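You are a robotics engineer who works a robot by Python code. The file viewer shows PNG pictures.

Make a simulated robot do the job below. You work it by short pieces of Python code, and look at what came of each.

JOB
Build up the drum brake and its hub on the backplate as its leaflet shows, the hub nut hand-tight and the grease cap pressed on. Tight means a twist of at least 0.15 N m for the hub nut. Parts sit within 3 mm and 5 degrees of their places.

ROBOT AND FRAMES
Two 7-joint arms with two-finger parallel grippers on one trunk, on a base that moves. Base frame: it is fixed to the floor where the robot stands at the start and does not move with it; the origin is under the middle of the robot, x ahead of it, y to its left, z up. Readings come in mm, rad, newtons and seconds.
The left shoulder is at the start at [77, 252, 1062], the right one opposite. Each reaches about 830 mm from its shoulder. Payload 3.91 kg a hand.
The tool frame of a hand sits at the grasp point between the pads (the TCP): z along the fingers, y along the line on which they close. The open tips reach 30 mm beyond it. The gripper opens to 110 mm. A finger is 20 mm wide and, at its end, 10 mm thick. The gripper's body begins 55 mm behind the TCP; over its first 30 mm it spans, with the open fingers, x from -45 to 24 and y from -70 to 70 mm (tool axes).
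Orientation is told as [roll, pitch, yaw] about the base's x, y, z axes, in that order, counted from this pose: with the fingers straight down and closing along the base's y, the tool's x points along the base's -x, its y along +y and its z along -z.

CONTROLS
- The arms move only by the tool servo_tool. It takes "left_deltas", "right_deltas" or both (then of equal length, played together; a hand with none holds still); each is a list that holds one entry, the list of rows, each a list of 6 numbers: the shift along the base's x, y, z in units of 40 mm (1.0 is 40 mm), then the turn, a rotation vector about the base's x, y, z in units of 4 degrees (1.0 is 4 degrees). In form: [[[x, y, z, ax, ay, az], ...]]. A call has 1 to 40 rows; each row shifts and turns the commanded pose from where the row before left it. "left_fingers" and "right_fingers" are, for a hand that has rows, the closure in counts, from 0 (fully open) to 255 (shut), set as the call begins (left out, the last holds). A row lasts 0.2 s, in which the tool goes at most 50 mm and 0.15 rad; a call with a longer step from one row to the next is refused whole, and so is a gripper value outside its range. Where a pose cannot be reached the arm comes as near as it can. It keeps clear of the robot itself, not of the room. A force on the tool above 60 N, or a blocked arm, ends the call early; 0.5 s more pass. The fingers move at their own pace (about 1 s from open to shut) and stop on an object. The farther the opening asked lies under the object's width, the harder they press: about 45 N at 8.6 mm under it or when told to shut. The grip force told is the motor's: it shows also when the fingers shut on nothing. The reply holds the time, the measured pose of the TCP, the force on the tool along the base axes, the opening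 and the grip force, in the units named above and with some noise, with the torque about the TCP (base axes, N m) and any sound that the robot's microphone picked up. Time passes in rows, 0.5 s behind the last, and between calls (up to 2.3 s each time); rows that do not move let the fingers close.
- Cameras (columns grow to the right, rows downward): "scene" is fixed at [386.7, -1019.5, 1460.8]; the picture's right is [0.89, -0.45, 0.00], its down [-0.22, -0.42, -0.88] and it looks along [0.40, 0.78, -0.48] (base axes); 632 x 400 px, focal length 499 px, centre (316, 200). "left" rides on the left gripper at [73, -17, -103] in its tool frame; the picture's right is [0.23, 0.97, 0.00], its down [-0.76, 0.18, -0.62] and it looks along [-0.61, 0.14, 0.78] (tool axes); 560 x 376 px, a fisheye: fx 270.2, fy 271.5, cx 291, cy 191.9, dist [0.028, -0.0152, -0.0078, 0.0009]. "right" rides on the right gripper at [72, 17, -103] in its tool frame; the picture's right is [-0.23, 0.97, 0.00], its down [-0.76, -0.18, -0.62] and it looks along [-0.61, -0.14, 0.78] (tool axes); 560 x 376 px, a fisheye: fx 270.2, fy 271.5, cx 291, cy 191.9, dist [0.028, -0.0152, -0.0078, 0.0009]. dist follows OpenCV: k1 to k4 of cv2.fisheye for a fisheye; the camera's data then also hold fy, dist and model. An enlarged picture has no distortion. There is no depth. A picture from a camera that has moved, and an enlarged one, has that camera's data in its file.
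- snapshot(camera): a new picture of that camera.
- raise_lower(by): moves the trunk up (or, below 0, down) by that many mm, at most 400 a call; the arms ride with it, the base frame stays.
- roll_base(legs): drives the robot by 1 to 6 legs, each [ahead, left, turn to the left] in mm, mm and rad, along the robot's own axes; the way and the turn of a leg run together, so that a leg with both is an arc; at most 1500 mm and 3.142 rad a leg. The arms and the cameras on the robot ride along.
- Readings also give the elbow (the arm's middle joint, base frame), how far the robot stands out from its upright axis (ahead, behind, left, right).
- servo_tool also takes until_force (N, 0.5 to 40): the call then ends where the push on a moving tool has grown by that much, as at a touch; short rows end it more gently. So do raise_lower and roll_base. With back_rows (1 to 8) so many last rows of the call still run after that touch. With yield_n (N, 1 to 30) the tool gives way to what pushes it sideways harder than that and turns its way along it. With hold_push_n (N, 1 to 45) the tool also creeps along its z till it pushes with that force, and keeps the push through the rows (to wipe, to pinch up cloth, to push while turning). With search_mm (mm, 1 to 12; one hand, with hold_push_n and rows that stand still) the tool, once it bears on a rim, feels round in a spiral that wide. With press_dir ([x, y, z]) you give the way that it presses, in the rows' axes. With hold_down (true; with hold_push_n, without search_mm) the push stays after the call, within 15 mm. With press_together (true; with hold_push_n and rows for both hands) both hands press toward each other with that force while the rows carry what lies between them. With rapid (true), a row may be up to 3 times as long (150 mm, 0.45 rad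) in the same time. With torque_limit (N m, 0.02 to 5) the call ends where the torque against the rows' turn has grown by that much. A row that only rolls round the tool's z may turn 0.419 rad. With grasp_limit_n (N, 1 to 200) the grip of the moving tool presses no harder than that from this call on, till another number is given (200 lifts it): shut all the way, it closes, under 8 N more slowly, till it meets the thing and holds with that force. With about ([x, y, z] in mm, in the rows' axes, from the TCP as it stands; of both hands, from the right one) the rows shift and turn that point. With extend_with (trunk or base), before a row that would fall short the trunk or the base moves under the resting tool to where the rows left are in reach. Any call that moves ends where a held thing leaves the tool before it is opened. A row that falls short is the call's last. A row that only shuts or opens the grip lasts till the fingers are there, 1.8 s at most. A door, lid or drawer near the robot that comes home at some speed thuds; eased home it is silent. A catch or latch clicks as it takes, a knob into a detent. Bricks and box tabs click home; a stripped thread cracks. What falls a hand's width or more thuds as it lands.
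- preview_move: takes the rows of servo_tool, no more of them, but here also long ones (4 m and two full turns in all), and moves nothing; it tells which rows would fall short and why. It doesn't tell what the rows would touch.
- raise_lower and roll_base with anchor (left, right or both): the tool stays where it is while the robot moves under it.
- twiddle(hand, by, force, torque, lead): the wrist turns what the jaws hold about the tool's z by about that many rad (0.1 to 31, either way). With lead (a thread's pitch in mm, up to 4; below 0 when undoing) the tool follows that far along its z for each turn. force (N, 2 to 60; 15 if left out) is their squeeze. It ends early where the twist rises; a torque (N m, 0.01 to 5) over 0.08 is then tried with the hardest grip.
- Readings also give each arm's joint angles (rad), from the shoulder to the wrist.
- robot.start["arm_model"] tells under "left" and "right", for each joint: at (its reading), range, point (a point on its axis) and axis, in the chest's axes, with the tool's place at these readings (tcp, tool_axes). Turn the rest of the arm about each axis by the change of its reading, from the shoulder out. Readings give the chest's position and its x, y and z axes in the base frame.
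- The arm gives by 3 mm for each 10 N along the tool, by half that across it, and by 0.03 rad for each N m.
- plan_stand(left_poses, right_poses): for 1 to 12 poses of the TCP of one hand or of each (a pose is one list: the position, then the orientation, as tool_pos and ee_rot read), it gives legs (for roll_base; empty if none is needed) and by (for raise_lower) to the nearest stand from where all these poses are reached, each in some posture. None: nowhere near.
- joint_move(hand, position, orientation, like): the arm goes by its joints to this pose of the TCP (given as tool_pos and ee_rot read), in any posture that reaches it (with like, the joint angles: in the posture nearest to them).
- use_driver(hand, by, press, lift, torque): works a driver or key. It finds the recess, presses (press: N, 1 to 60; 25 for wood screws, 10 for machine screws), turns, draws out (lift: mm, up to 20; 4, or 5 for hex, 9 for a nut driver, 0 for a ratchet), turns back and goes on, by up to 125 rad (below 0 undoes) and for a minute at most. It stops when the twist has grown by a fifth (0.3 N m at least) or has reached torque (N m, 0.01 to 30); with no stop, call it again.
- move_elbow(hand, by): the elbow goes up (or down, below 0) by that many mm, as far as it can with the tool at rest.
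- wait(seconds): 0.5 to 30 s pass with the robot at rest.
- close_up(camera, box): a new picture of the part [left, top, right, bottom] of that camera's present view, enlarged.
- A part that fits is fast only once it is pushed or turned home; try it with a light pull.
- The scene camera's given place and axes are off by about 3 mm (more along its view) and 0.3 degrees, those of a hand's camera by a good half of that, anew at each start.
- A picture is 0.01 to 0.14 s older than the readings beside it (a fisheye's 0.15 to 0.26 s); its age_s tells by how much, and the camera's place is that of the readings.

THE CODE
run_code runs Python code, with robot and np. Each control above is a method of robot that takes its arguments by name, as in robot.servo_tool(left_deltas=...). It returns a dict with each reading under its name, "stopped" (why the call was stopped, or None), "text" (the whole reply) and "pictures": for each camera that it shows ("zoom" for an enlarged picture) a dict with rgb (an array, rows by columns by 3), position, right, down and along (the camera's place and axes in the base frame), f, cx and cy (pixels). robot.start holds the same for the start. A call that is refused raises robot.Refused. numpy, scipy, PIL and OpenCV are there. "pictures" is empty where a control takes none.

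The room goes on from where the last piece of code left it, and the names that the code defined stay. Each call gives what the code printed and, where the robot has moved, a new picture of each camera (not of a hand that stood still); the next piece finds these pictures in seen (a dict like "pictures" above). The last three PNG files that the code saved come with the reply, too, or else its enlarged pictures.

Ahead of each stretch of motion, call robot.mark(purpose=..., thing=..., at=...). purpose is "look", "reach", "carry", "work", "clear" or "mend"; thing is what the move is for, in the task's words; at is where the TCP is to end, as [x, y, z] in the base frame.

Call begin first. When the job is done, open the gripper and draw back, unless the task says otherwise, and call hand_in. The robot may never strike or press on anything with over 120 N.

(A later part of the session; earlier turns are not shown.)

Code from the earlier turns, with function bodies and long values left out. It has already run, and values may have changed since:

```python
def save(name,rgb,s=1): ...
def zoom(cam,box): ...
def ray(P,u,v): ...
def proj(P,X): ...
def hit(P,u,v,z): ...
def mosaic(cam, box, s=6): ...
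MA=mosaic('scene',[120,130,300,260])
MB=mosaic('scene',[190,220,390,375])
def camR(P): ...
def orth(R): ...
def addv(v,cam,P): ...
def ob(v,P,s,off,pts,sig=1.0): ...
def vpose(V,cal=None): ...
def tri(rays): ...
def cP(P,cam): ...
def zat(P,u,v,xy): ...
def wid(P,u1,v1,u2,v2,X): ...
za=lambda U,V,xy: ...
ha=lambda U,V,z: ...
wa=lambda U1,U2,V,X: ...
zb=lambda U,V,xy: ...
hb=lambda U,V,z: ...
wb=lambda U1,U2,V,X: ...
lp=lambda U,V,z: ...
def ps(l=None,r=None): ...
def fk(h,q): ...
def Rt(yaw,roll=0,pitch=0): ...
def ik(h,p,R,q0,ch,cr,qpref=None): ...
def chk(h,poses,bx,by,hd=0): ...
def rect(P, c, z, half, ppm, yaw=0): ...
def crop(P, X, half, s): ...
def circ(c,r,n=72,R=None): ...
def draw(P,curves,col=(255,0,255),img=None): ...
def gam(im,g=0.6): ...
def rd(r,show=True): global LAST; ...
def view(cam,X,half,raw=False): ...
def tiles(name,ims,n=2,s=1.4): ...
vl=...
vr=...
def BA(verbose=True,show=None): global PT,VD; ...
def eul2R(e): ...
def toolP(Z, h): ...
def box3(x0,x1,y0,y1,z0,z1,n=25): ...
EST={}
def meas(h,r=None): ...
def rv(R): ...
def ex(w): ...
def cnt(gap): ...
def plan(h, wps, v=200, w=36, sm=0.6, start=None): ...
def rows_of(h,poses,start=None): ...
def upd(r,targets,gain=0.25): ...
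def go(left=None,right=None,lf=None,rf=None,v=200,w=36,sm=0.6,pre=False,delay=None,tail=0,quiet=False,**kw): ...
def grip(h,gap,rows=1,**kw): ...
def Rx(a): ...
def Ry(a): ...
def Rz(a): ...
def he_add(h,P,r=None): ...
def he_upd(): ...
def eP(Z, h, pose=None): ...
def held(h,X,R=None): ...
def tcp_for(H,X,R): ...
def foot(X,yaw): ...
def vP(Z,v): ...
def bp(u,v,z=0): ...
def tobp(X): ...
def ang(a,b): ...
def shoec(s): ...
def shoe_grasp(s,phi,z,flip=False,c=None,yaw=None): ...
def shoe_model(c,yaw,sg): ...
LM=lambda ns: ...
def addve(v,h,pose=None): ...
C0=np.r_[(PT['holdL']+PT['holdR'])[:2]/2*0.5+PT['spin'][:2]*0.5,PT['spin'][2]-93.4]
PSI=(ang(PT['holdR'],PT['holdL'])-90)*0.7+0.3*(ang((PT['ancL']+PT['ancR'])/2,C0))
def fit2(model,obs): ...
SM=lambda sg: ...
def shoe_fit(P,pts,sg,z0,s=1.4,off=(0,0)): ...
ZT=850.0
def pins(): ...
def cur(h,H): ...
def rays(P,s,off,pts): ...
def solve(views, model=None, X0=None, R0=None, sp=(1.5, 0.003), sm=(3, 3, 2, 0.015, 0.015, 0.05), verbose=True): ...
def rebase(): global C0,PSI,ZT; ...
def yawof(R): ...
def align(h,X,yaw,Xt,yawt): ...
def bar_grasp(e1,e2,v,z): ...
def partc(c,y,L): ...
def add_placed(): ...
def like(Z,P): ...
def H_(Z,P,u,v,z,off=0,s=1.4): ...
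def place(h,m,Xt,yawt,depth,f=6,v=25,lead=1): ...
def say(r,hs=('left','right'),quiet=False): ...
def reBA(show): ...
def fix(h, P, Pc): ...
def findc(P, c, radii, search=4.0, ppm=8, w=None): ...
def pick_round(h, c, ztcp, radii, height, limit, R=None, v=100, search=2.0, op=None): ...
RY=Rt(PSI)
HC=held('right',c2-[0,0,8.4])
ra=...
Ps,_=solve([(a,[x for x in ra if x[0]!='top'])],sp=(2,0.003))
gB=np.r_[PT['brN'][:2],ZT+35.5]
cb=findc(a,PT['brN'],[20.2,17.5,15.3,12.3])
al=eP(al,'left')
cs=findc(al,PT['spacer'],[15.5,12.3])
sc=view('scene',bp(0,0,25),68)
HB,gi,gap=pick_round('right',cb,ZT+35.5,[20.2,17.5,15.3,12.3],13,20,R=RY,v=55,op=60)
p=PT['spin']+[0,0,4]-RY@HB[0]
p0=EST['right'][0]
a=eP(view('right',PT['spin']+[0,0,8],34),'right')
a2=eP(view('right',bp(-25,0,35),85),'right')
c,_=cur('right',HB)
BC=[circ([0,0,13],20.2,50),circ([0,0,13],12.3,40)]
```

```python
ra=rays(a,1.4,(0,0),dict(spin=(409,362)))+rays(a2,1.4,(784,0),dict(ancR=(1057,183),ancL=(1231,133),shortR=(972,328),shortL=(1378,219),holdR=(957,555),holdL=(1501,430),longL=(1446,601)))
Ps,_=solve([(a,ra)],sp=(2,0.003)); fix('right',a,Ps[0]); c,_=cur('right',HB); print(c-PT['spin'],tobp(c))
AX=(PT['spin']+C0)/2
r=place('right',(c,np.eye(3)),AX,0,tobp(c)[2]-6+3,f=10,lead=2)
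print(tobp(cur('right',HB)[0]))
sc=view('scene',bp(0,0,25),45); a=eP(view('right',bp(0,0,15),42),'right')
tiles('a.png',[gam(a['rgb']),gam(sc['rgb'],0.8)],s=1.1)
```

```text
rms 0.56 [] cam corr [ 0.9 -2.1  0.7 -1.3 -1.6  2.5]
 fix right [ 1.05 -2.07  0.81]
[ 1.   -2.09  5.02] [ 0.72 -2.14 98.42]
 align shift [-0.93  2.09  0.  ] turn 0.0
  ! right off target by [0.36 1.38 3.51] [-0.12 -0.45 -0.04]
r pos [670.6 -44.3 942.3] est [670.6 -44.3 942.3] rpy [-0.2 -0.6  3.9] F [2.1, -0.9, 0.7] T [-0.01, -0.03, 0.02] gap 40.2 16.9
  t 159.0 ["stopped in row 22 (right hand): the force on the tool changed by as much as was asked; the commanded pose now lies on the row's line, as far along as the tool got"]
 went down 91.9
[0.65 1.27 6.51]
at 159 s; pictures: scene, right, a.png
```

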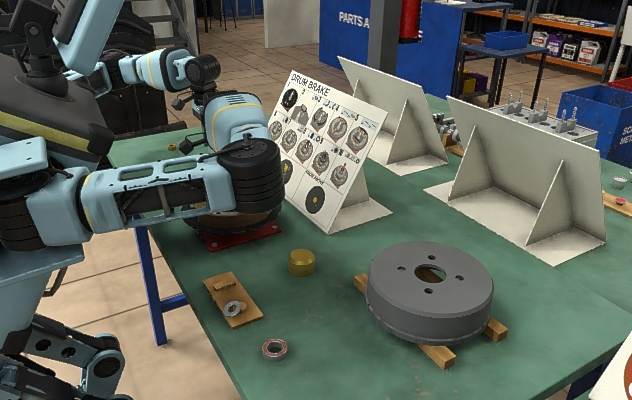

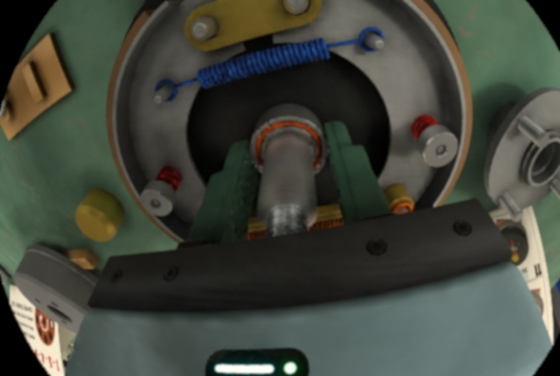

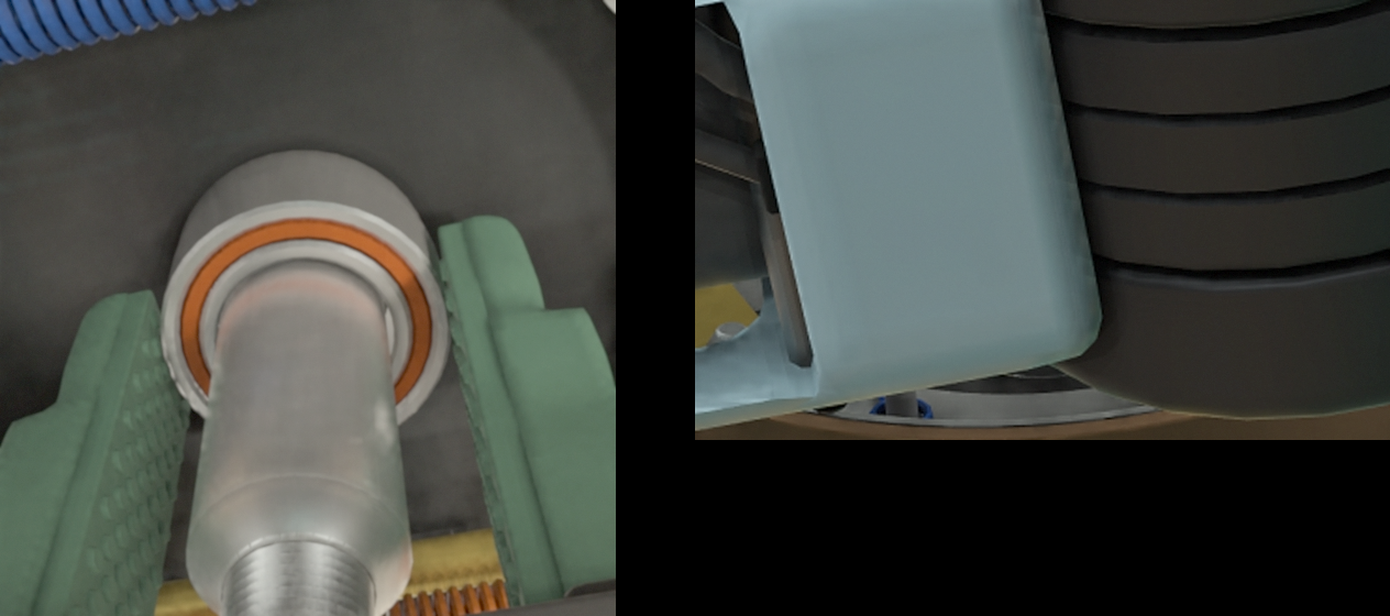

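```python
PT.pop('brN',None)
robot.mark(purpose='clear',thing='inner bearing',at=list(EST['right'][0]+[0,0,100]))
grip('right',58)
p,Q=EST['right']; gB=np.r_[PT['brF'][:2],ZT+37]
wr=[(p+[0,0,105],RY,160),(gB+[25,150,150],RY),(gB+[0,0,42],RY,170)]
wl=[([cs[0],cs[1],ZT+51],RY,50)]
go(right=wr,left=wl,pre=True)
robot.mark(purpose='reach',thing='spacer',at=[cs[0],cs[1],ZT+51])
go(right=wr,left=wl,lf=50)
r=grip('left',0,grasp_limit_n=18); assert 28<r['left_finger_gap']<34
p,Q=EST['left']; g=eP(view('left',cs,30),'left'); c2=findc(g,[p[0],p[1],PT['spacer'][2]],[16,12.7],2.5)
HS=held('left',c2-[0,0,36.7]); print(HS[0])
p=PT['spin']+[0,0,4]-RY@HS[0]; p0=EST['left'][0]
robot.mark(purpose='carry',thing='spacer',at=list(p-[0,0,78]))
go(left=[(p0+[0,0,100],None,180),([690,120,1068],RY),(p+[0,5,20],RY),(p,RY,80)])
a=eP(view('left',PT['spin']+[0,0,15],34),'left'); a2=eP(view('left',bp(-25,0,35),85),'left')
c,_=cur('left',HS); SC=[circ([0,0,36.7],16,50),circ([0,0,0],16,40)]
tiles('a.png',[draw(x,partc(c,0,SC),(0,255,255),draw(x,LM(PT.keys())+[circ(PT['spin'],6.3,24)],img=gam(x['rgb'],0.8))) for x in (a,a2)],s=1.4)
```

```text
r pos [667.4 -43.2 942.8] est [669.8 -44.  942.4] rpy [ 0.1 -0.2  3.8] F [1.1, -0.1, -0.6] T [0.0, 0.01, -0.01] gap 58.3 0.1
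19 rows every row is in reach
l pos [716.4 275.3 899.6] est [716.3 275.4 900.5] rpy [0.  0.2 4. ] F [0.5, 0.4, -0.4] T [0.01, 0.01, -0.03] gap 49.8 0.2
r pos [ 601.  -461.8  930.6] est [ 601.8 -460.7  929.3] rpy [0.  0.5 3.8] F [0.3, 0.2, 0.0] T [-0.02, -0.01, -0.03] gap 58.3 0.1
l pos [716.3 275.2 899.6] est [716.3 275.4 900.3] rpy [0.  0.2 4. ] F [0.5, 0.3, -0.7] T [-0.02, 0.02, 0.0] gap 31.5 17.8
[-0.05 -0.2  50.34]
l pos [ 668.8  -47.1 1048.7] est [ 669.6  -45.8 1048.5] rpy [-0.2 -0.2  3.7] F [0.2, 0.3, -0.7] T [0.0, 0.01, 0.0] gap 31.4 17.4
at 169 s; pictures: scene, right, left, a.png
```

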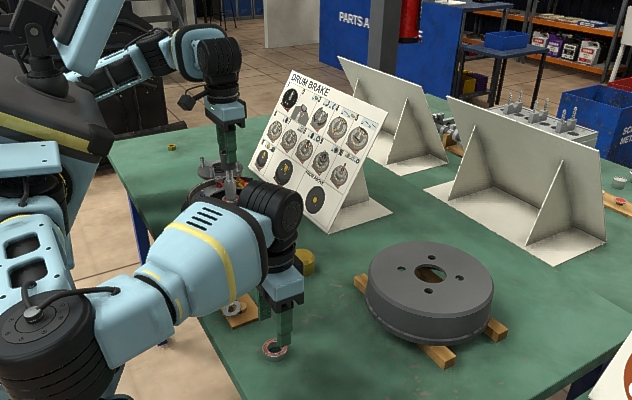

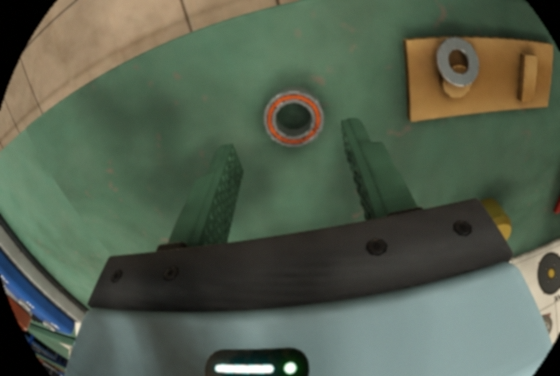

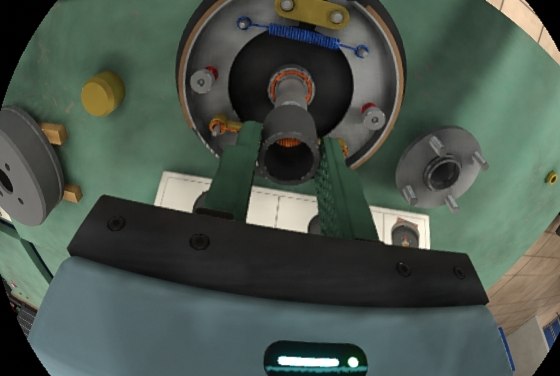

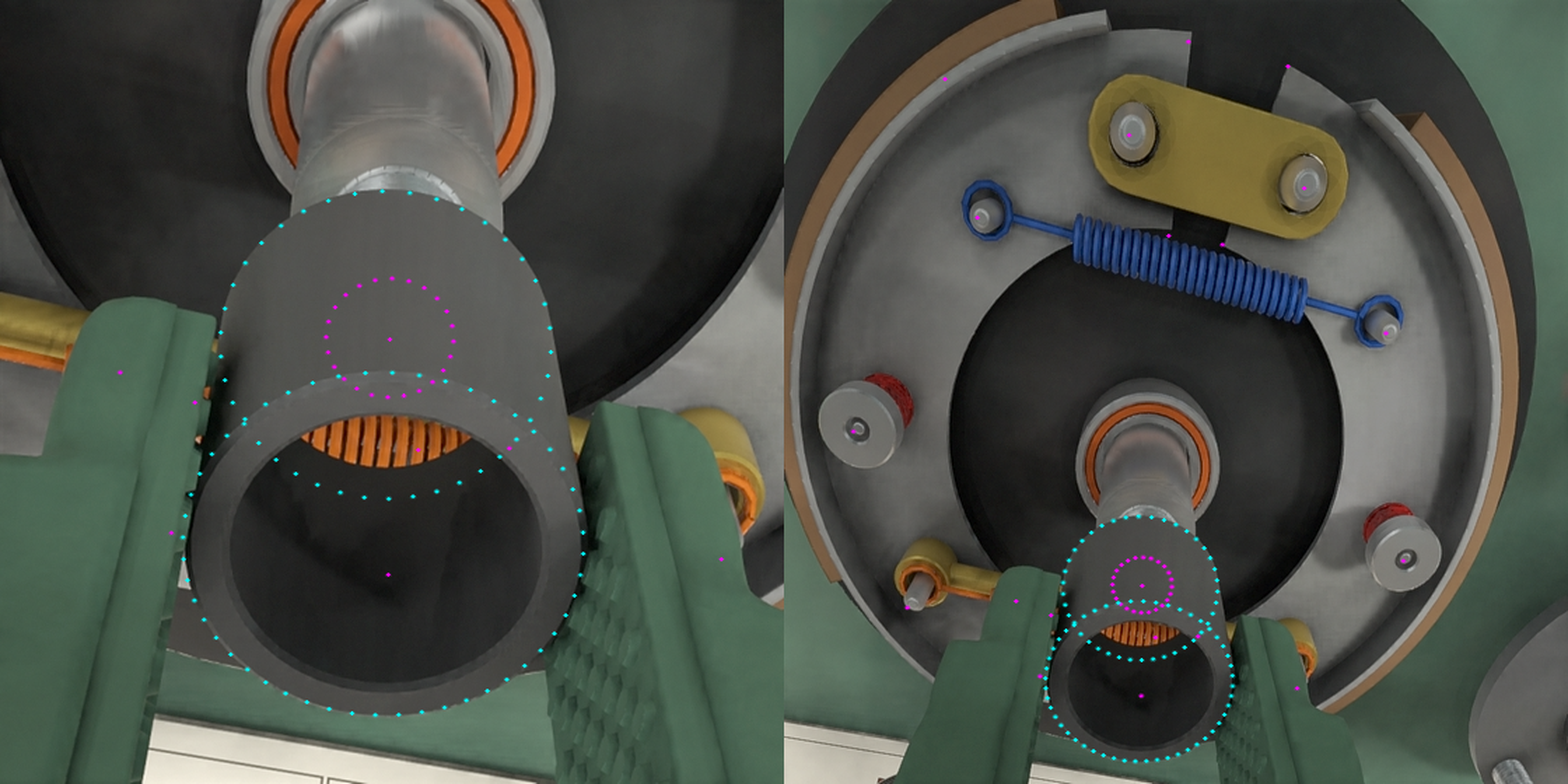

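```python
ra=rays(a2,1.4,(784,0),dict(ancR=(1133,132),ancL=(1306,183),shortR=(983,216),shortL=(1389,328),holdR=(857,428),holdL=(1406,558),longR=(914,604)))
Ps,_=solve([(a,ra)],sp=(2,0.003)); fix('left',a,Ps[0]); c,_=cur('left',HS); print(tobp(c))
r=place('left',(c,np.eye(3)),AX,0,tobp(c)[2]-19+3,f=10,lead=2)
print(tobp(cur('left',HS)[0]))
sc=view('scene',bp(0,0,40),45); a=eP(view('left',bp(0,0,35),42),'left')
tiles('a.png',[gam(a['rgb']),gam(sc['rgb'],0.8)],s=1.1)
```

```text
rms 0.58 [] cam corr [ 0.7 -0.5  1.3 -0.3 -0.4 -1.9]
 fix left [ 0.77 -0.71  1.3 ]
[ 0.37 -1.22 98.78]
 align shift [-0.52  1.19  0.  ] turn 0.0
  ! left off target by [0.97 0.4  4.12] [-0.1  -0.27 -0.05]
l pos [670.8 -44.9 971.1] est [670.8 -44.9 971.1] rpy [-0.2 -0.3  3.6] F [0.5, -1.1, 0.3] T [0.04, 0.0, -0.03] gap 31.4 17.3
  t 173.1 ["stopped in row 19 (left hand): the force on the tool changed by as much as was asked; the commanded pose now lies on the row's line, as far along as the tool got"]
 went down 78.7
[ 1.15  0.24 20.12]
at 173 s; pictures: scene, left, a.png
```

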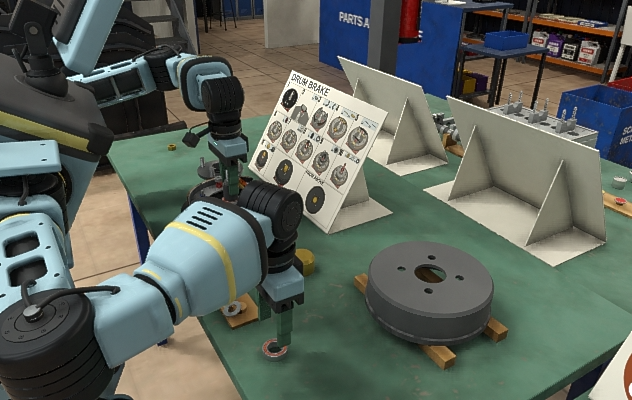

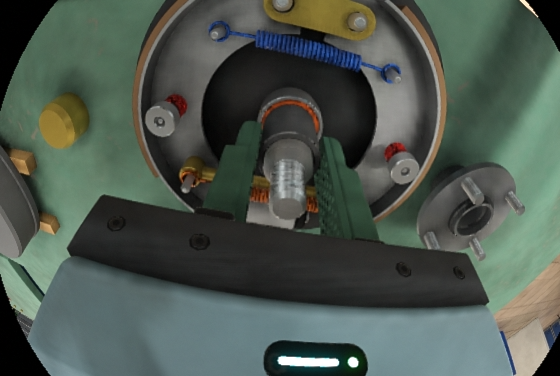

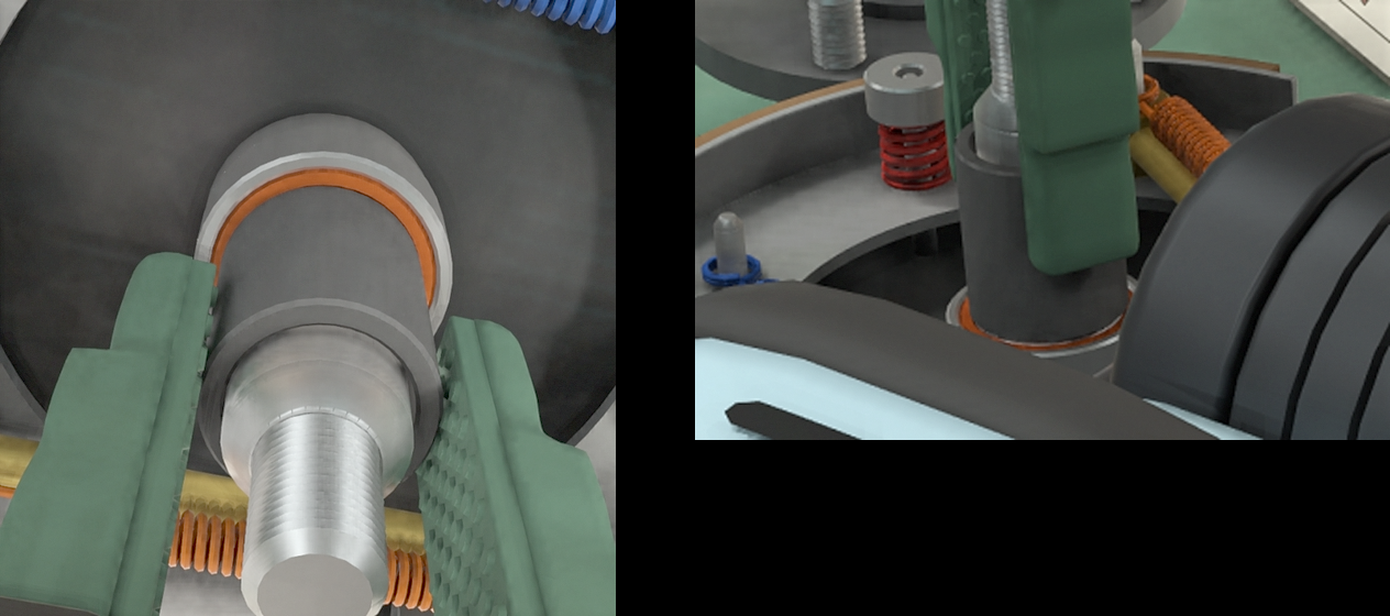

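```python
PT.pop('spacer',None)
robot.mark(purpose='clear',thing='spacer',at=list(EST['left'][0]+[0,0,70]))
grip('left',70)
cH=np.mean([PT['st%d'%i] for i in (1,2,3,4)],0); yH=(ang(PT['st2'],PT['st1'])+ang(PT['st3'],PT['st4']))/2-90; print(cH,yH)
p,Q=EST['left']
robot.mark(purpose='reach',thing='hub',at=[cH[0],cH[1],ZT+82])
go(left=[(p+[0,0,72],RY,150),([cH[0]-5,cH[1]-25,1035],Rt(yH)),([cH[0],cH[1],975],None,150)])
a=view('left',[cH[0],cH[1],910],58);he_add('left',a['raw']);a=eP(a,'left')
hubc=lambda c,zs:[circ([c[0],c[1],ZT+zs[0]],23.7,50),circ([c[0],c[1],ZT+zs[1]],27,50),circ([c[0],c[1],ZT+zs[2]],27,30),circ([c[0],c[1],ZT+zs[2]],60,80),circ([c[0],c[1],ZT+zs[2]-8],60,80)]
q=crop(cP(MA,'scene'),[cH[0],cH[1],905],150,2.6)
tiles('a.png',[draw(a,hubc(cH,(60.5,55.5,51.5))+LM(PT.keys())),draw(q,hubc(cH,(60.5,55.5,51.5)),img=gam(q['rgb'],0.7))[::1]],s=1.15)
```

```text
l pos [669.1 -44.2 971.3] est [670.4 -44.7 971.2] rpy [-0.2 -0.3  3.6] F [-0.2, -0.7, -1.0] T [0.0, 0.0, 0.05] gap 70.5 0.1
[707.93 161.63 927.08] 4.118739444799573
l pos [705.7 159.9 972.7] est [707.4 161.2 974.4] rpy [0.  0.2 4.1] F [-0.4, -0.3, -0.3] T [0.01, 0.02, 0.01] gap 70.5 0.1
at 177 s; pictures: scene, left, a.png
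```

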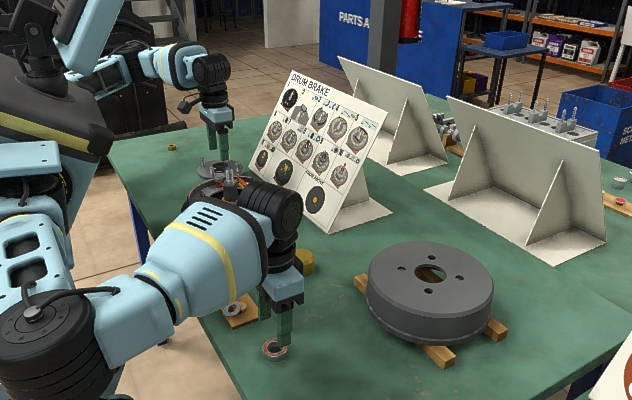

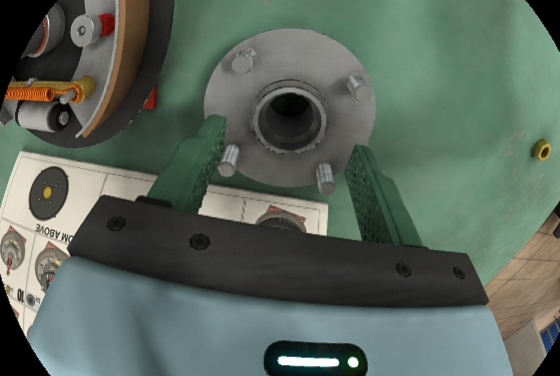

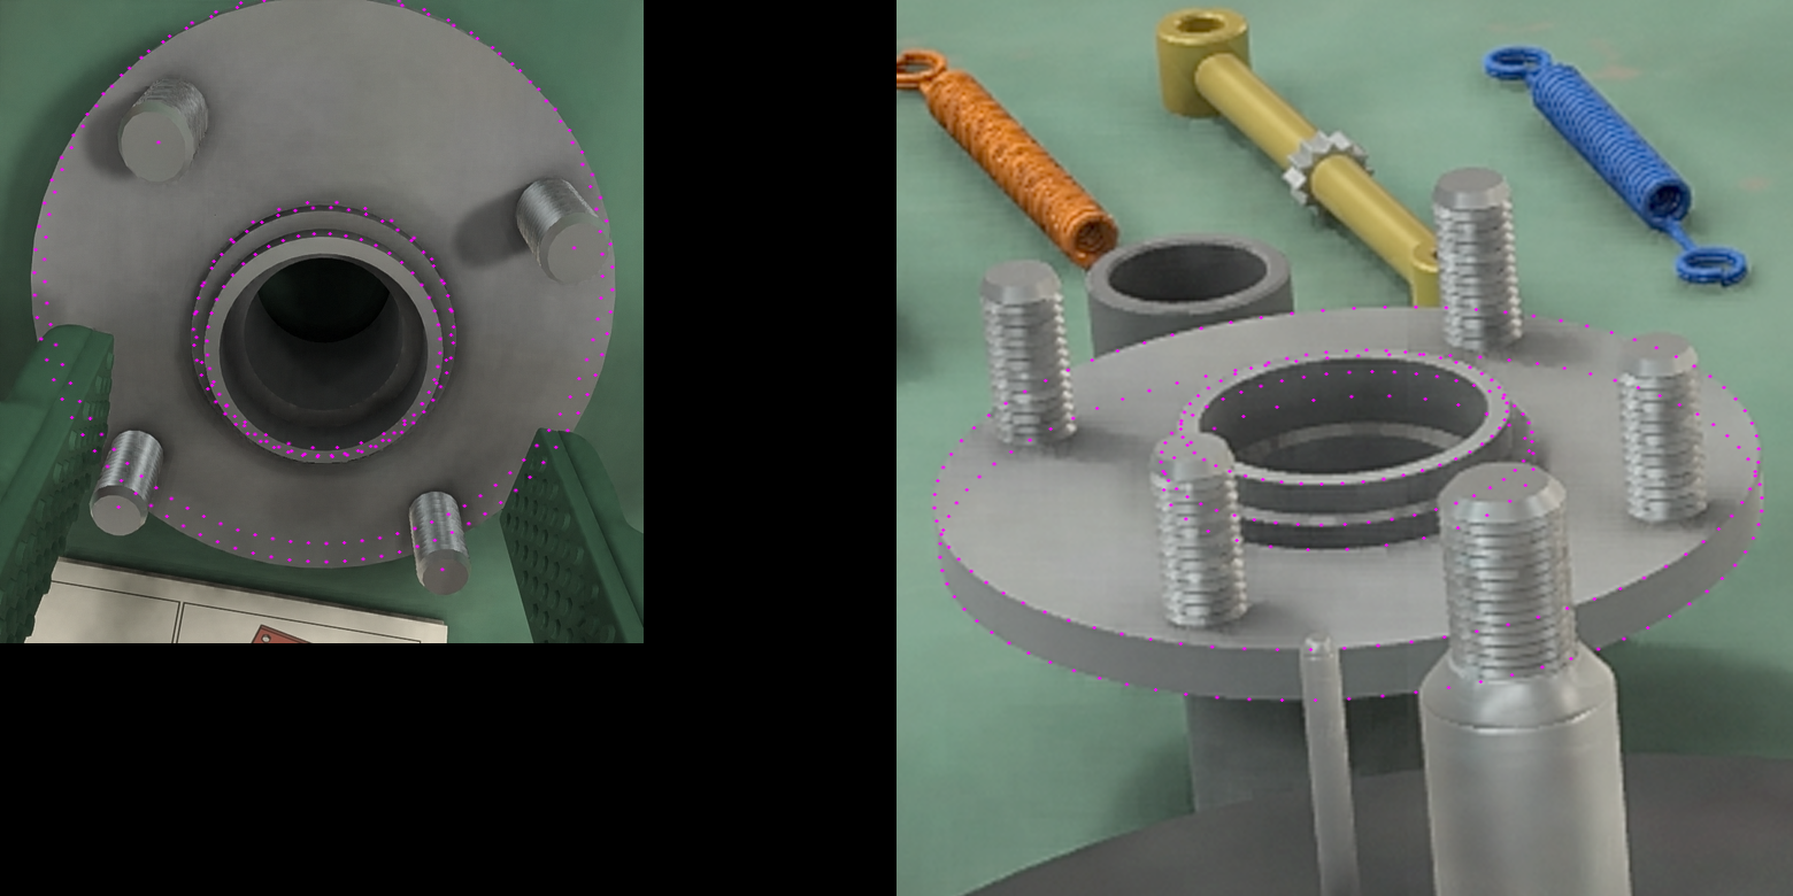

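```python
ra=rays(a,1.15,(0,0),dict(st2=(157,146),st1=(573,252),st3=(119,511),st4=(442,573)))
Ps,_=solve([(a,ra)],sp=(2,0.003)); fix('left',a,Ps[0])
ch=findc(Ps[0],[cH[0],cH[1],ZT+61.3],[23.7,21],2); print(ch-cH)
go(left=[([cH[0],cH[1],ZT+56.5+30],Rt(yH))],v=110,sm=0.5)
r=grip('left',0,grasp_limit_n=200)
p,Q=EST['left']; g=eP(view('left',ch,50),'left')
tiles('a.png',[draw(g,hubc(cH,(61.3,55.5,51.5))+LM(PT.keys()))],n=1,s=1.3)
```

```text
rms 0.28 [] cam corr [-0.5  0.  -0.3 -0.1  0.3 -0.6]
 fix left [-0.52  0.   -0.33]
[  0.     0.1  -15.94]
l pos [708.6 163.7 936.5] est [708.1 162.1 936.4] rpy [0.1 0.2 4.1] F [-0.4, 0.4, -0.7] T [0.01, 0.02, 0.01] gap 70.5 0.0
l pos [706.8 162.4 937.1] est [707.8 162.2 936.6] rpy [-0.1 -0.1  4.5] F [1.1, -3.2, -0.4] T [-0.01, -0.02, 0.0] gap 47.6 45.2
at 179 s; pictures: scene, left, a.png
```

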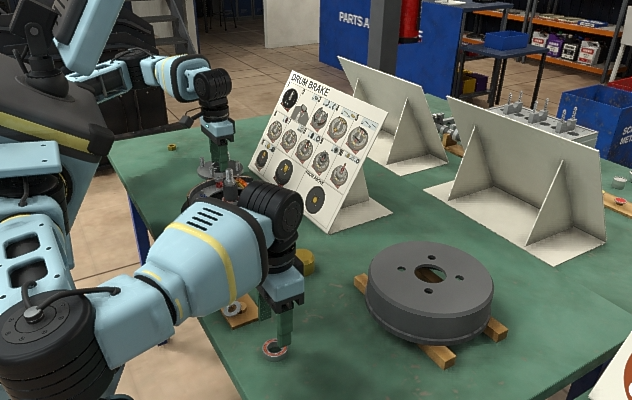

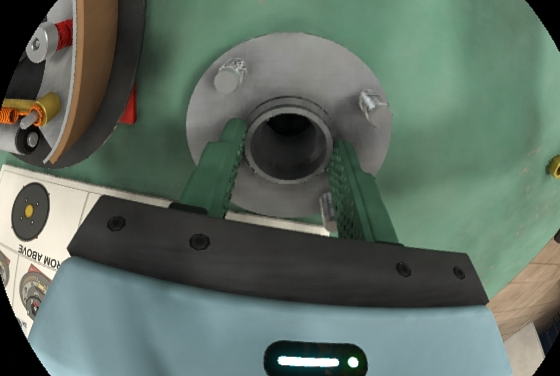

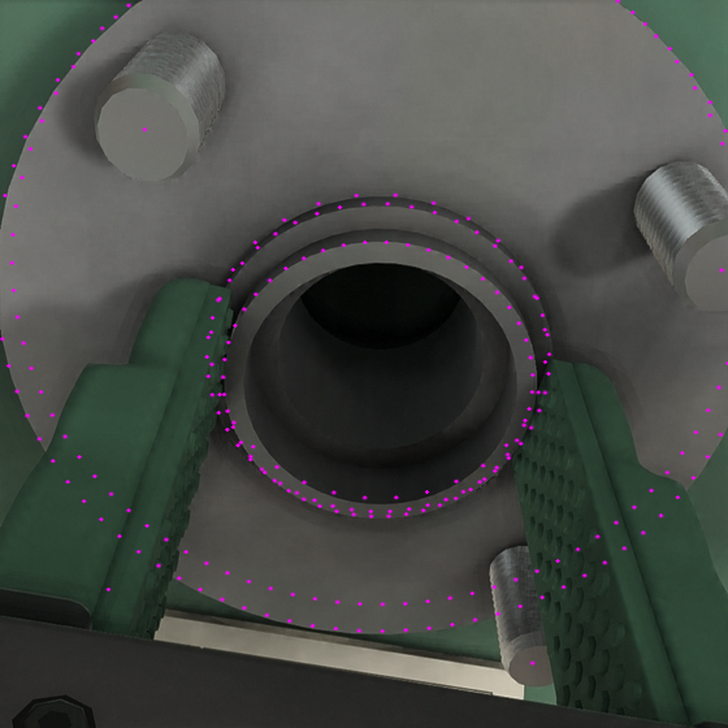

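```python
c2=findc(g,[cH[0],cH[1],ZT+61.3],[23.9,21.2],2); HH=held('left',c2-[0,0,61.3],Rz(yH)); print(HH[0])
robot.mark(purpose='carry',thing='hub',at=list(bp(0,0,7+86.5)))
p0,Q0=EST['left']
r=go(left=[(p0+[0,0,18],None)],v=50,sm=0.4)
g2=eP(view('left',cur('left',HH)[0]+[0,0,61.3],50),'left'); c,y=cur('left',HH)
HUBC=[circ([0,0,61.3],23.9,50),circ([0,0,51.5],60,80)]+[circ([sx*35.36,sy*35.36,77.2],4.7,14) for sx in (1,-1) for sy in (1,-1)]
tiles('a.png',[draw(g2,partc(c,y,HUBC))],n=1,s=1.2)
```

```text
[-0.29 -0.21 86.72]
l pos [709.1 164.8 954.5] est [708.1 162.9 954.5] rpy [0.1 0.2 4.5] F [-0.6, 0.0, -12.1] T [-0.04, 0.0, 0.01] gap 47.6 45.2
at 180 s; pictures: scene, left, a.png
```

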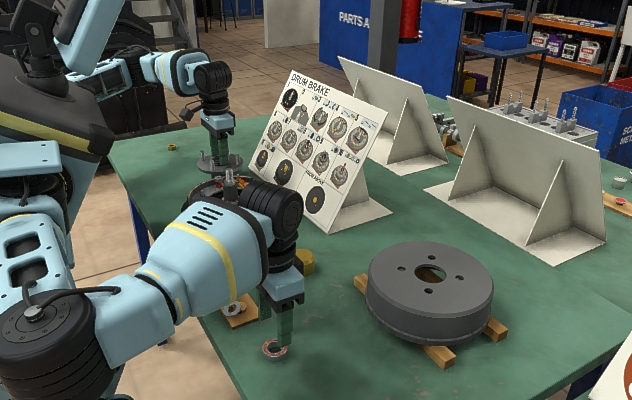

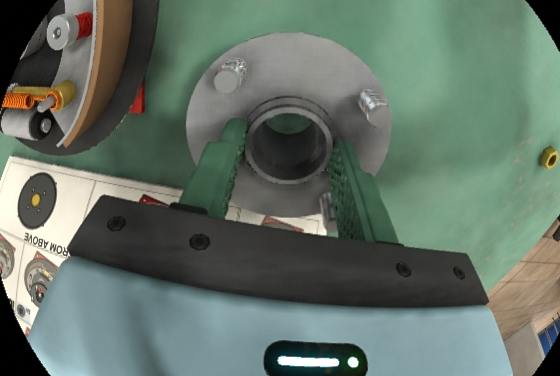

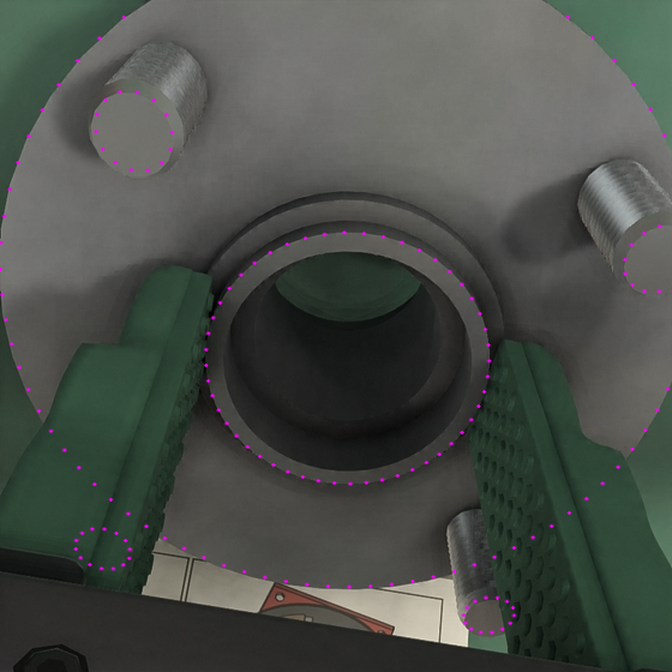

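```python
p,R=tcp_for(HH,np.r_[AX[:2],PT['spin'][2]+5],Rz(PSI)); p0=EST['left'][0]
go(left=[([p0[0],p0[1],1050],None,130),([695,80,1104],R),(p+[0,3,16],R),(p,R,60)],v=150,sm=0.8)
a=eP(view('left',bp(-35,0,35),80),'left'); c,y=cur('left',HH); a2=eP(view('left',c+[0,0,61],45),'left'); sc=view('scene',bp(0,0,105),50)
HUBB=[circ([0,0,0],25,50)]
tiles('a.png',[draw(x,partc(c,y,HUBC+HUBB),(0,255,255),draw(x,LM(PT.keys())+[circ(PT['spin'],6.3,24)],img=gam(x['rgb'],0.8))) for x in (a,a2,sc)],s=1.3)
```

```text
l pos [ 669.9  -46.4 1088.2] est [ 669.8  -45.6 1086.4] rpy [0.  0.3 4.1] F [0.2, -0.2, -11.8] T [-0.02, -0.02, 0.02] gap 47.6 45.2
at 185 s; pictures: scene, left, a.png
```

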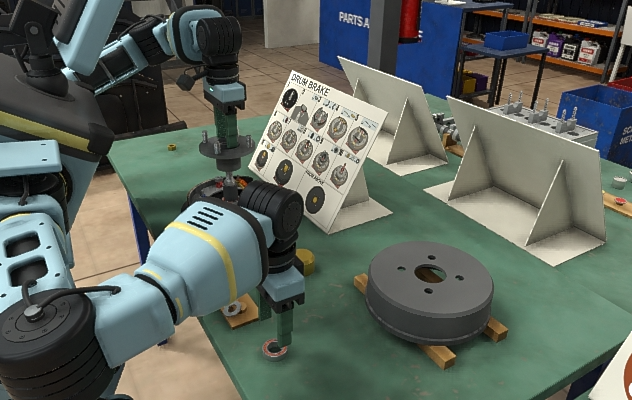

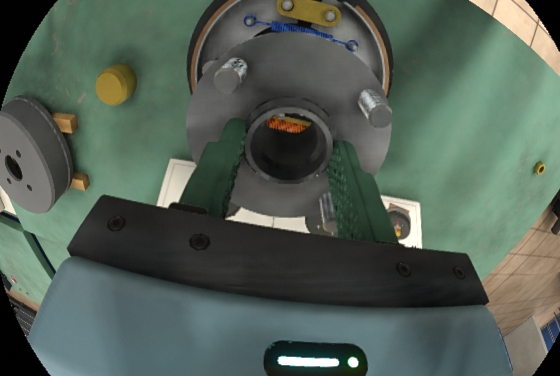

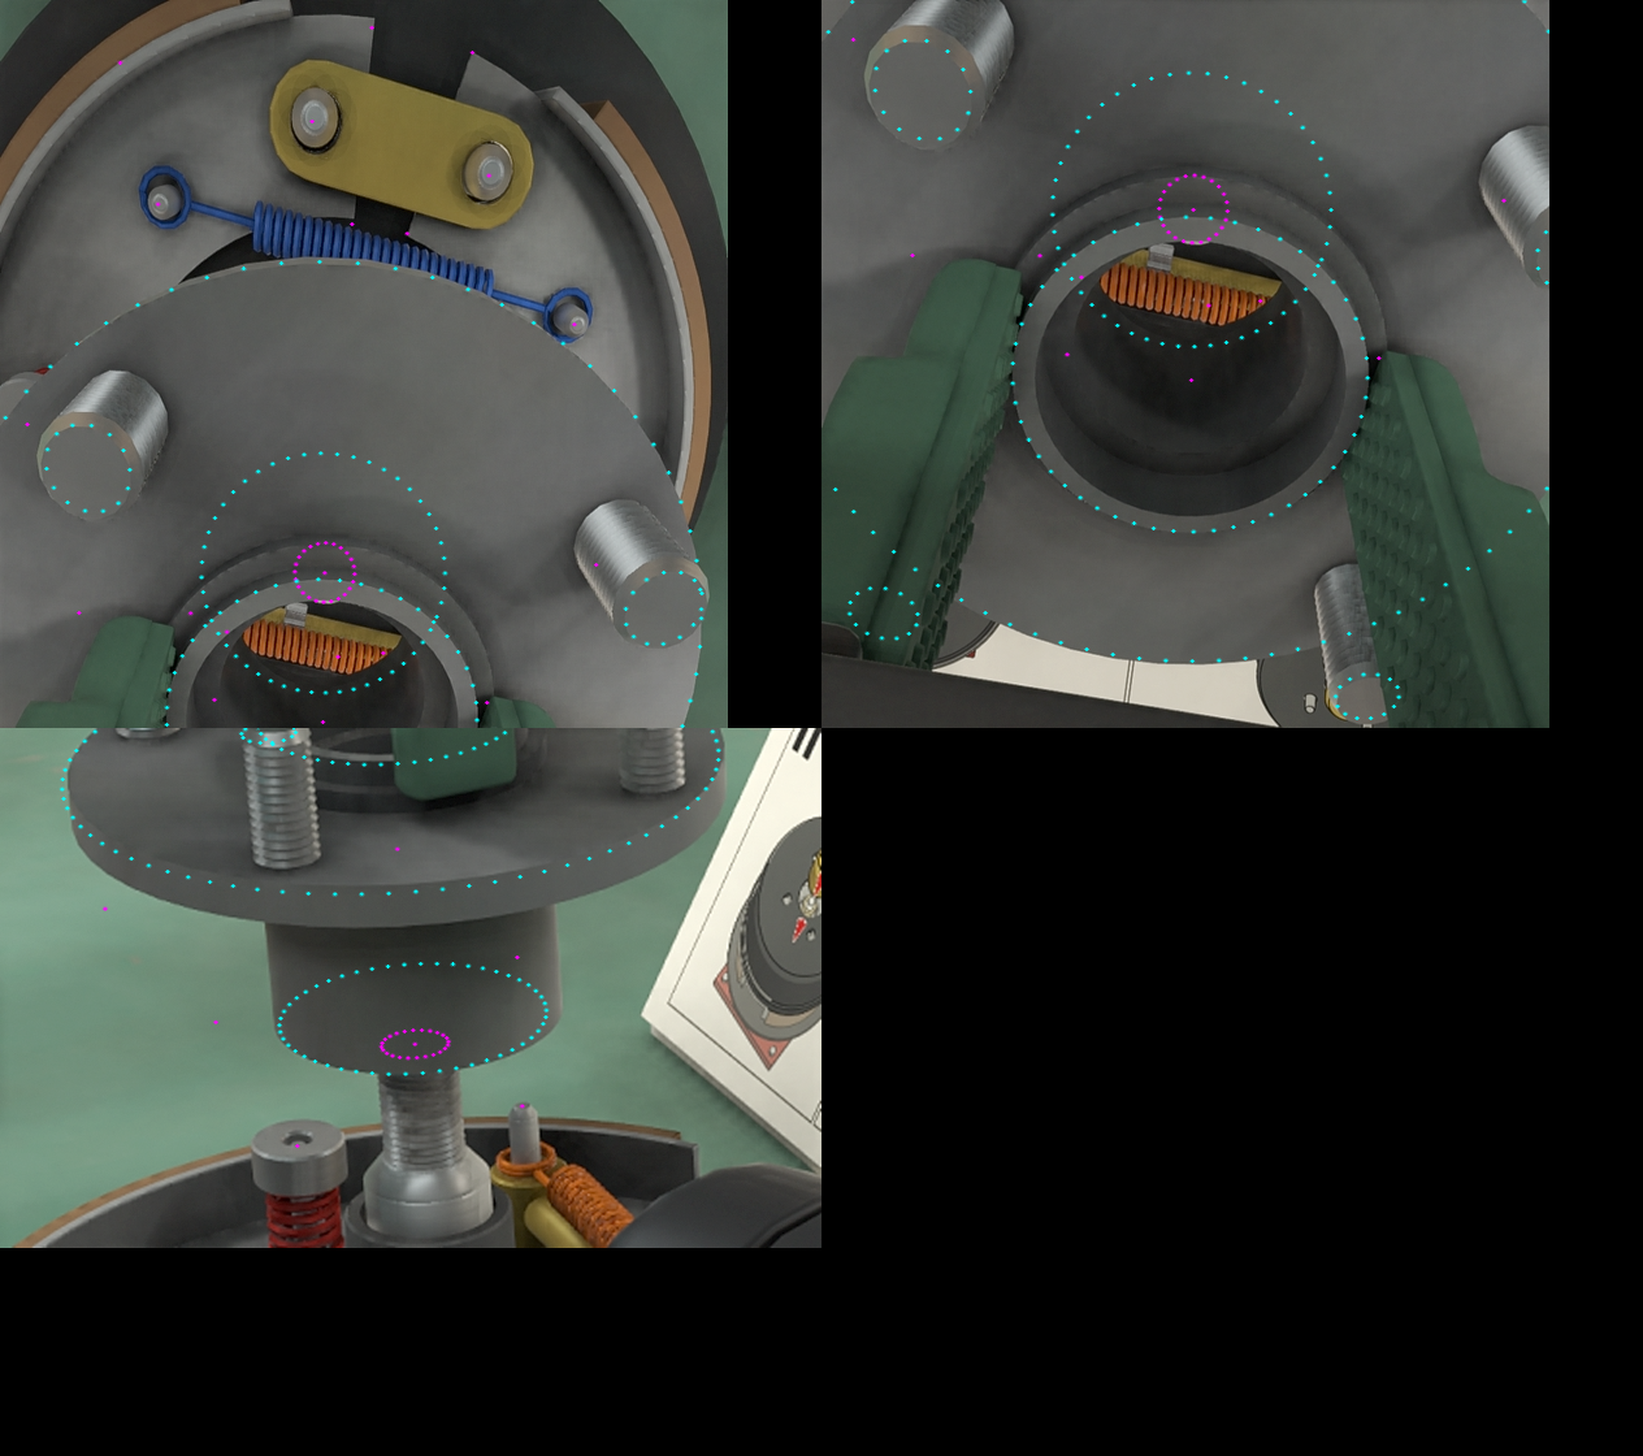

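```python
ra=rays(a,1.3,(0,0),dict(ancR=(315,116),ancL=(490,171),shortR=(160,202),shortL=(576,323)))
Ps,_=solve([(a,ra)],sp=(2,0.003)); fix('left',a,Ps[0]); c,y=cur('left',HH); print(tobp(c),y, np.degrees(rv(EST['left'][1]@HH[1])))
# level the hub and centre its bottom
p,R=tcp_for(HH,np.r_[AX[:2],c[2]],Rz(PSI)); print(p-EST['left'][0])
r=go(left=[(p+[0,0,-3],R,12),(p+[0,0,-(tobp(c)[2]-26)],R)],v=25,sm=0.3,until_force=8)
c,y=cur('left',HH); print(tobp(c))
a=eP(view('left',bp(-35,0,35),80),'left'); a2=eP(view('left',c+[0,0,61],34),'left'); sc=view('scene',bp(0,0,55),50)
HUBB=[circ([0,0,0],27,50)]
tiles('a.png',[draw(x,partc(c,y,HUBC+HUBB),(0,255,255),draw(x,LM(['spin','ancL','ancR','shortL','shortR','holdL','holdR'])+[circ(PT['spin'],6.3,24)],img=gam(x['rgb'],0.8))) for x in (a,a2,sc)],n=3,s=1.05)
```

```text
rms 0.62 [] cam corr [ 0.6 -0.2  0.2 -0.1 -0.4  0.1]
 fix left [ 0.64 -0.17  0.22]
[ 0.52 -0.48 99.23] 3.849818069604129 [-0.01  0.04  3.85]
[-0.68  0.43 -0.  ]
l pos [ 669.8  -44.4 1012. ] est [ 669.7  -45.1 1013. ] rpy [0.  0.3 4.1] F [0.8, 0.1, -11.0] T [0.03, -0.01, 0.02] gap 47.6 45.3
[-0.13  0.24 25.66]
at 189 s; pictures: scene, left, a.png
```

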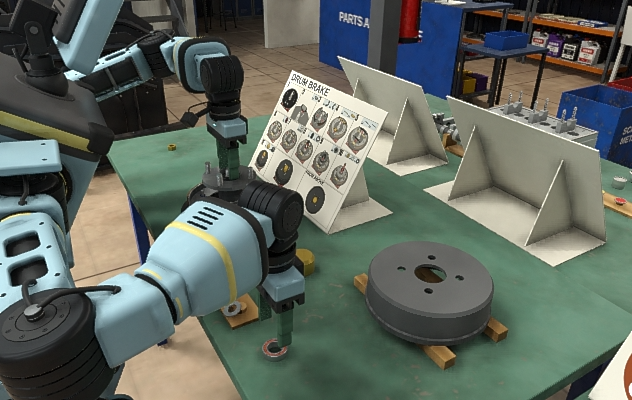

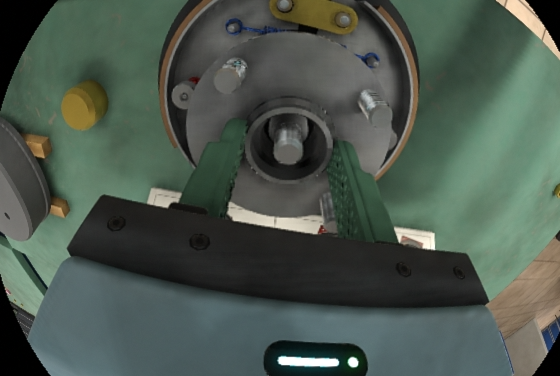

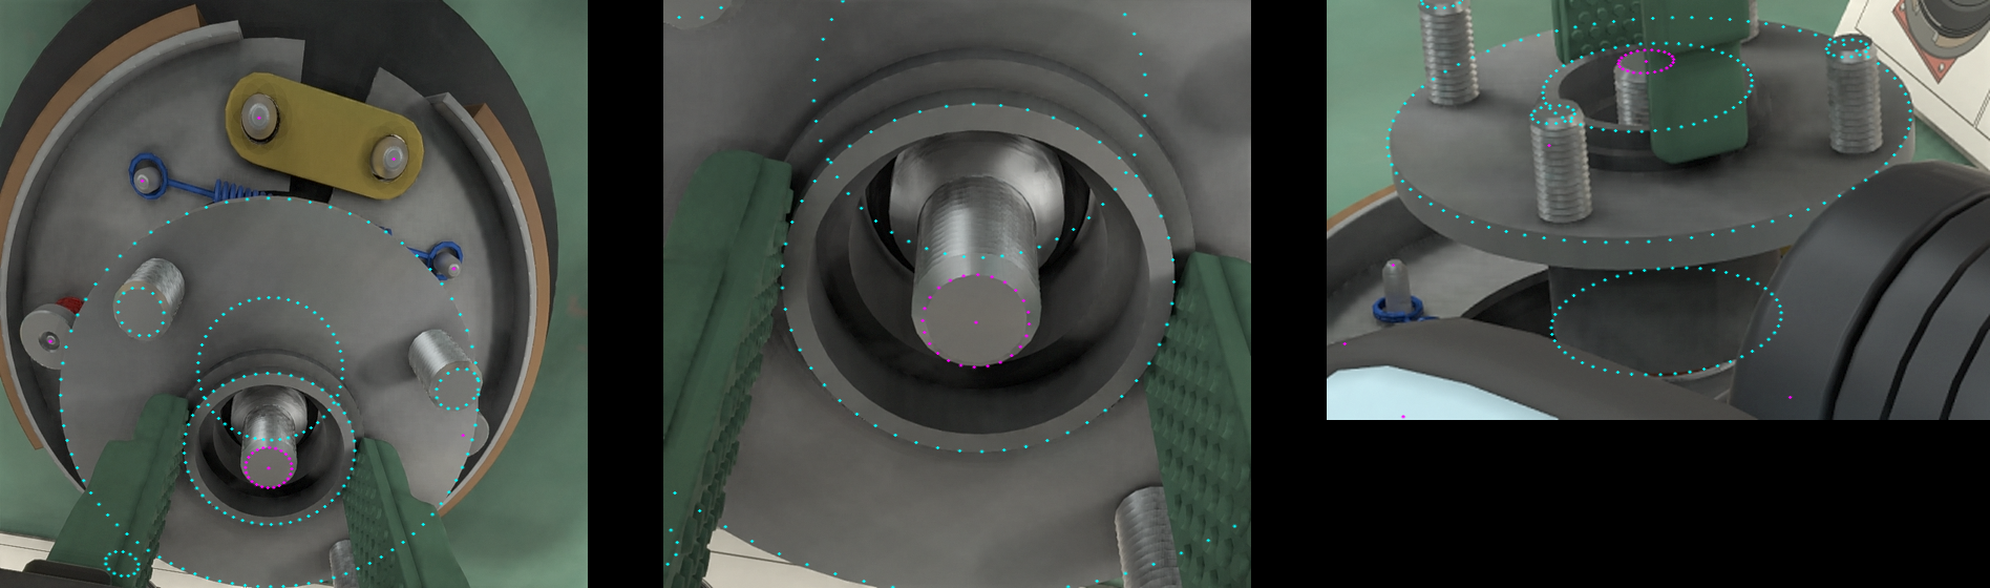

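```python
p,Q=EST['left']
r=go(left=[(p+[0.1,-0.35,-2],None,10),(p+[0.1,-0.35,-25],None)],v=20,sm=0.3,until_force=18)
c,y=cur('left',HH); print(tobp(c))
a2=eP(view('left',c+[0,0,61],34),'left'); sc=view('scene',bp(0,0,45),50)
tiles('a.png',[gam(x['rgb'],0.7) for x in (a2,sc)],s=1.1)
```

```text
! left off target by [-0.04 -0.23  6.28] [0.1  0.09 0.13]
l pos [669.8 -45.7 994.3] est [669.8 -45.7 994.3] rpy [0.1 0.2 4.1] F [-0.2, -0.2, -8.2] T [0.06, -0.01, 0.01] gap 47.6 44.6
  t 191.1 ["stopped in row 9 (left hand): the force on the tool changed by as much as was asked; the commanded pose now lies on the row's line, as far along as the tool got"]
[-0.23 -0.17  6.94]
at 191 s; pictures: scene, left, a.png
```

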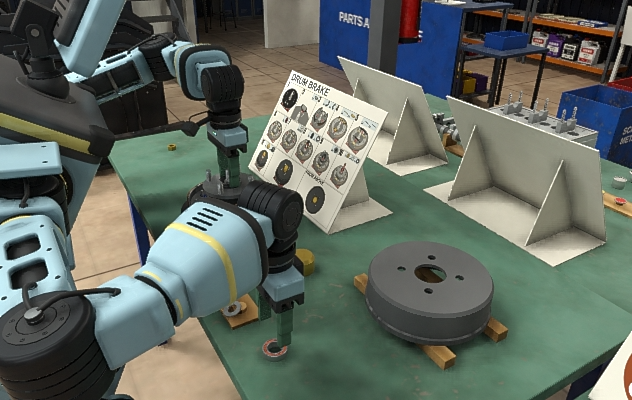

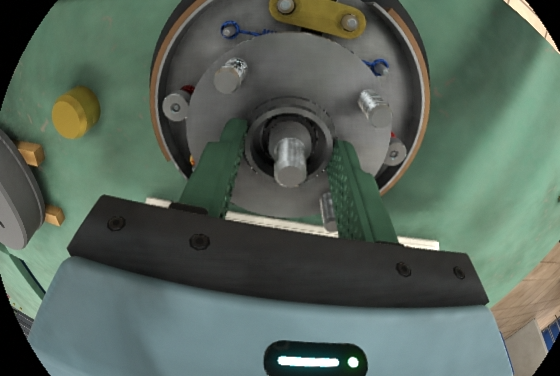

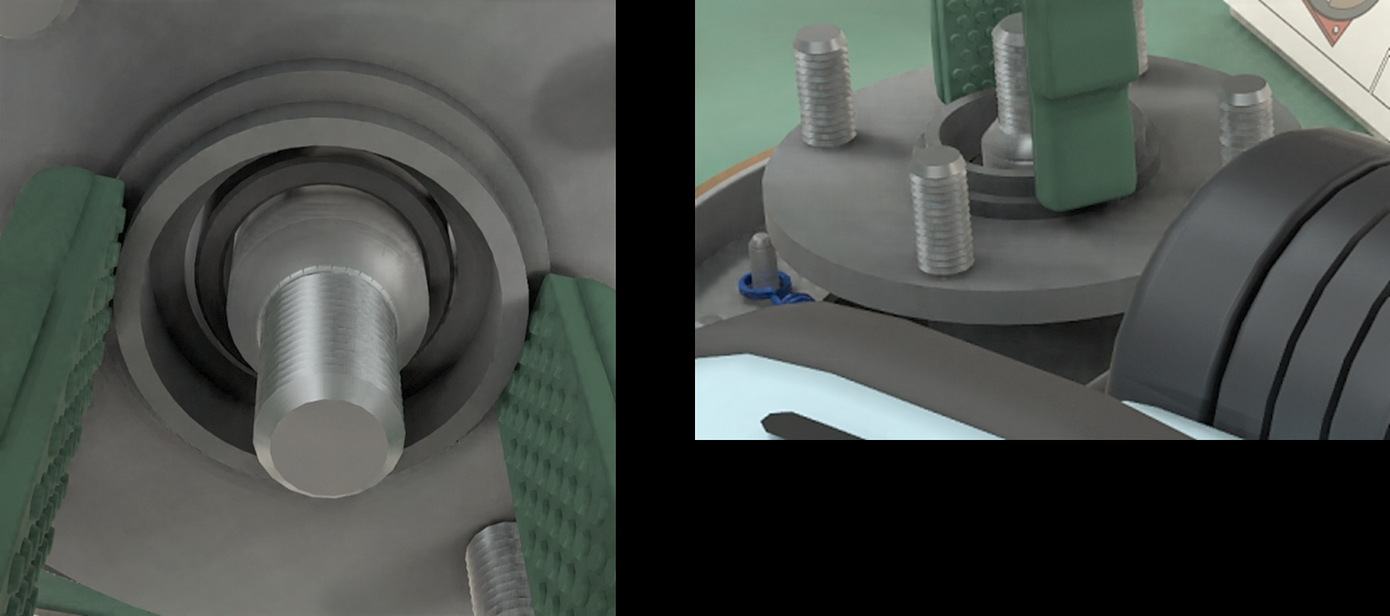

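```python
for i in (1,2,3,4): PT.pop('st%d'%i,None)
PN=vP(vl[2],'L1')
hx=np.array([hit(PN,u/1.4,(v-784)/1.4,PT['nut'][2]) for u,v in [(441,1369),(473,1357),(497,1375),(483,1413),(446,1429),(419,1410)]])
cn=hx.mean(0); print(cn,[(round(np.hypot(*(x-cn)[:2]),1),round(ang(cn,x),1)) for x in hx])
a=view('right',PT['brF'],36);he_add('right',a['raw']);a=eP(a,'right')
cb=findc(a,PT['brF'],[20.2,17.5,15.3,12.3]); print(cb-PT['brF'])
w1=eP(view('right',PT['washer'],32),'right'); w2=crop(cP(MB,'scene'),PT['washer'],80,3.5); w3=crop(vP(vr[2],'R1'),PT['washer'],70,4)
tiles('a.png',[draw(a,[circ(cb,x,40) for x in (20.2,12.3)]),rect(PN,cn,cn[2],25,11.2),gam(w1['rgb']),w2,w3],n=3,s=1.1)
```

```text
[645.52 477.63 862.14] [(np.float64(13.8), np.float64(-116.2)), (np.float64(13.3), np.float64(-162.9)), (np.float64(12.7), np.float64(134.9)), (np.float64(14.4), np.float64(70.5)), (np.float64(14.2), np.float64(17.0)), (np.float64(14.1), np.float64(-48.0))]
[0.35 1.8  0.  ]
at 191 s; pictures: a.png
```

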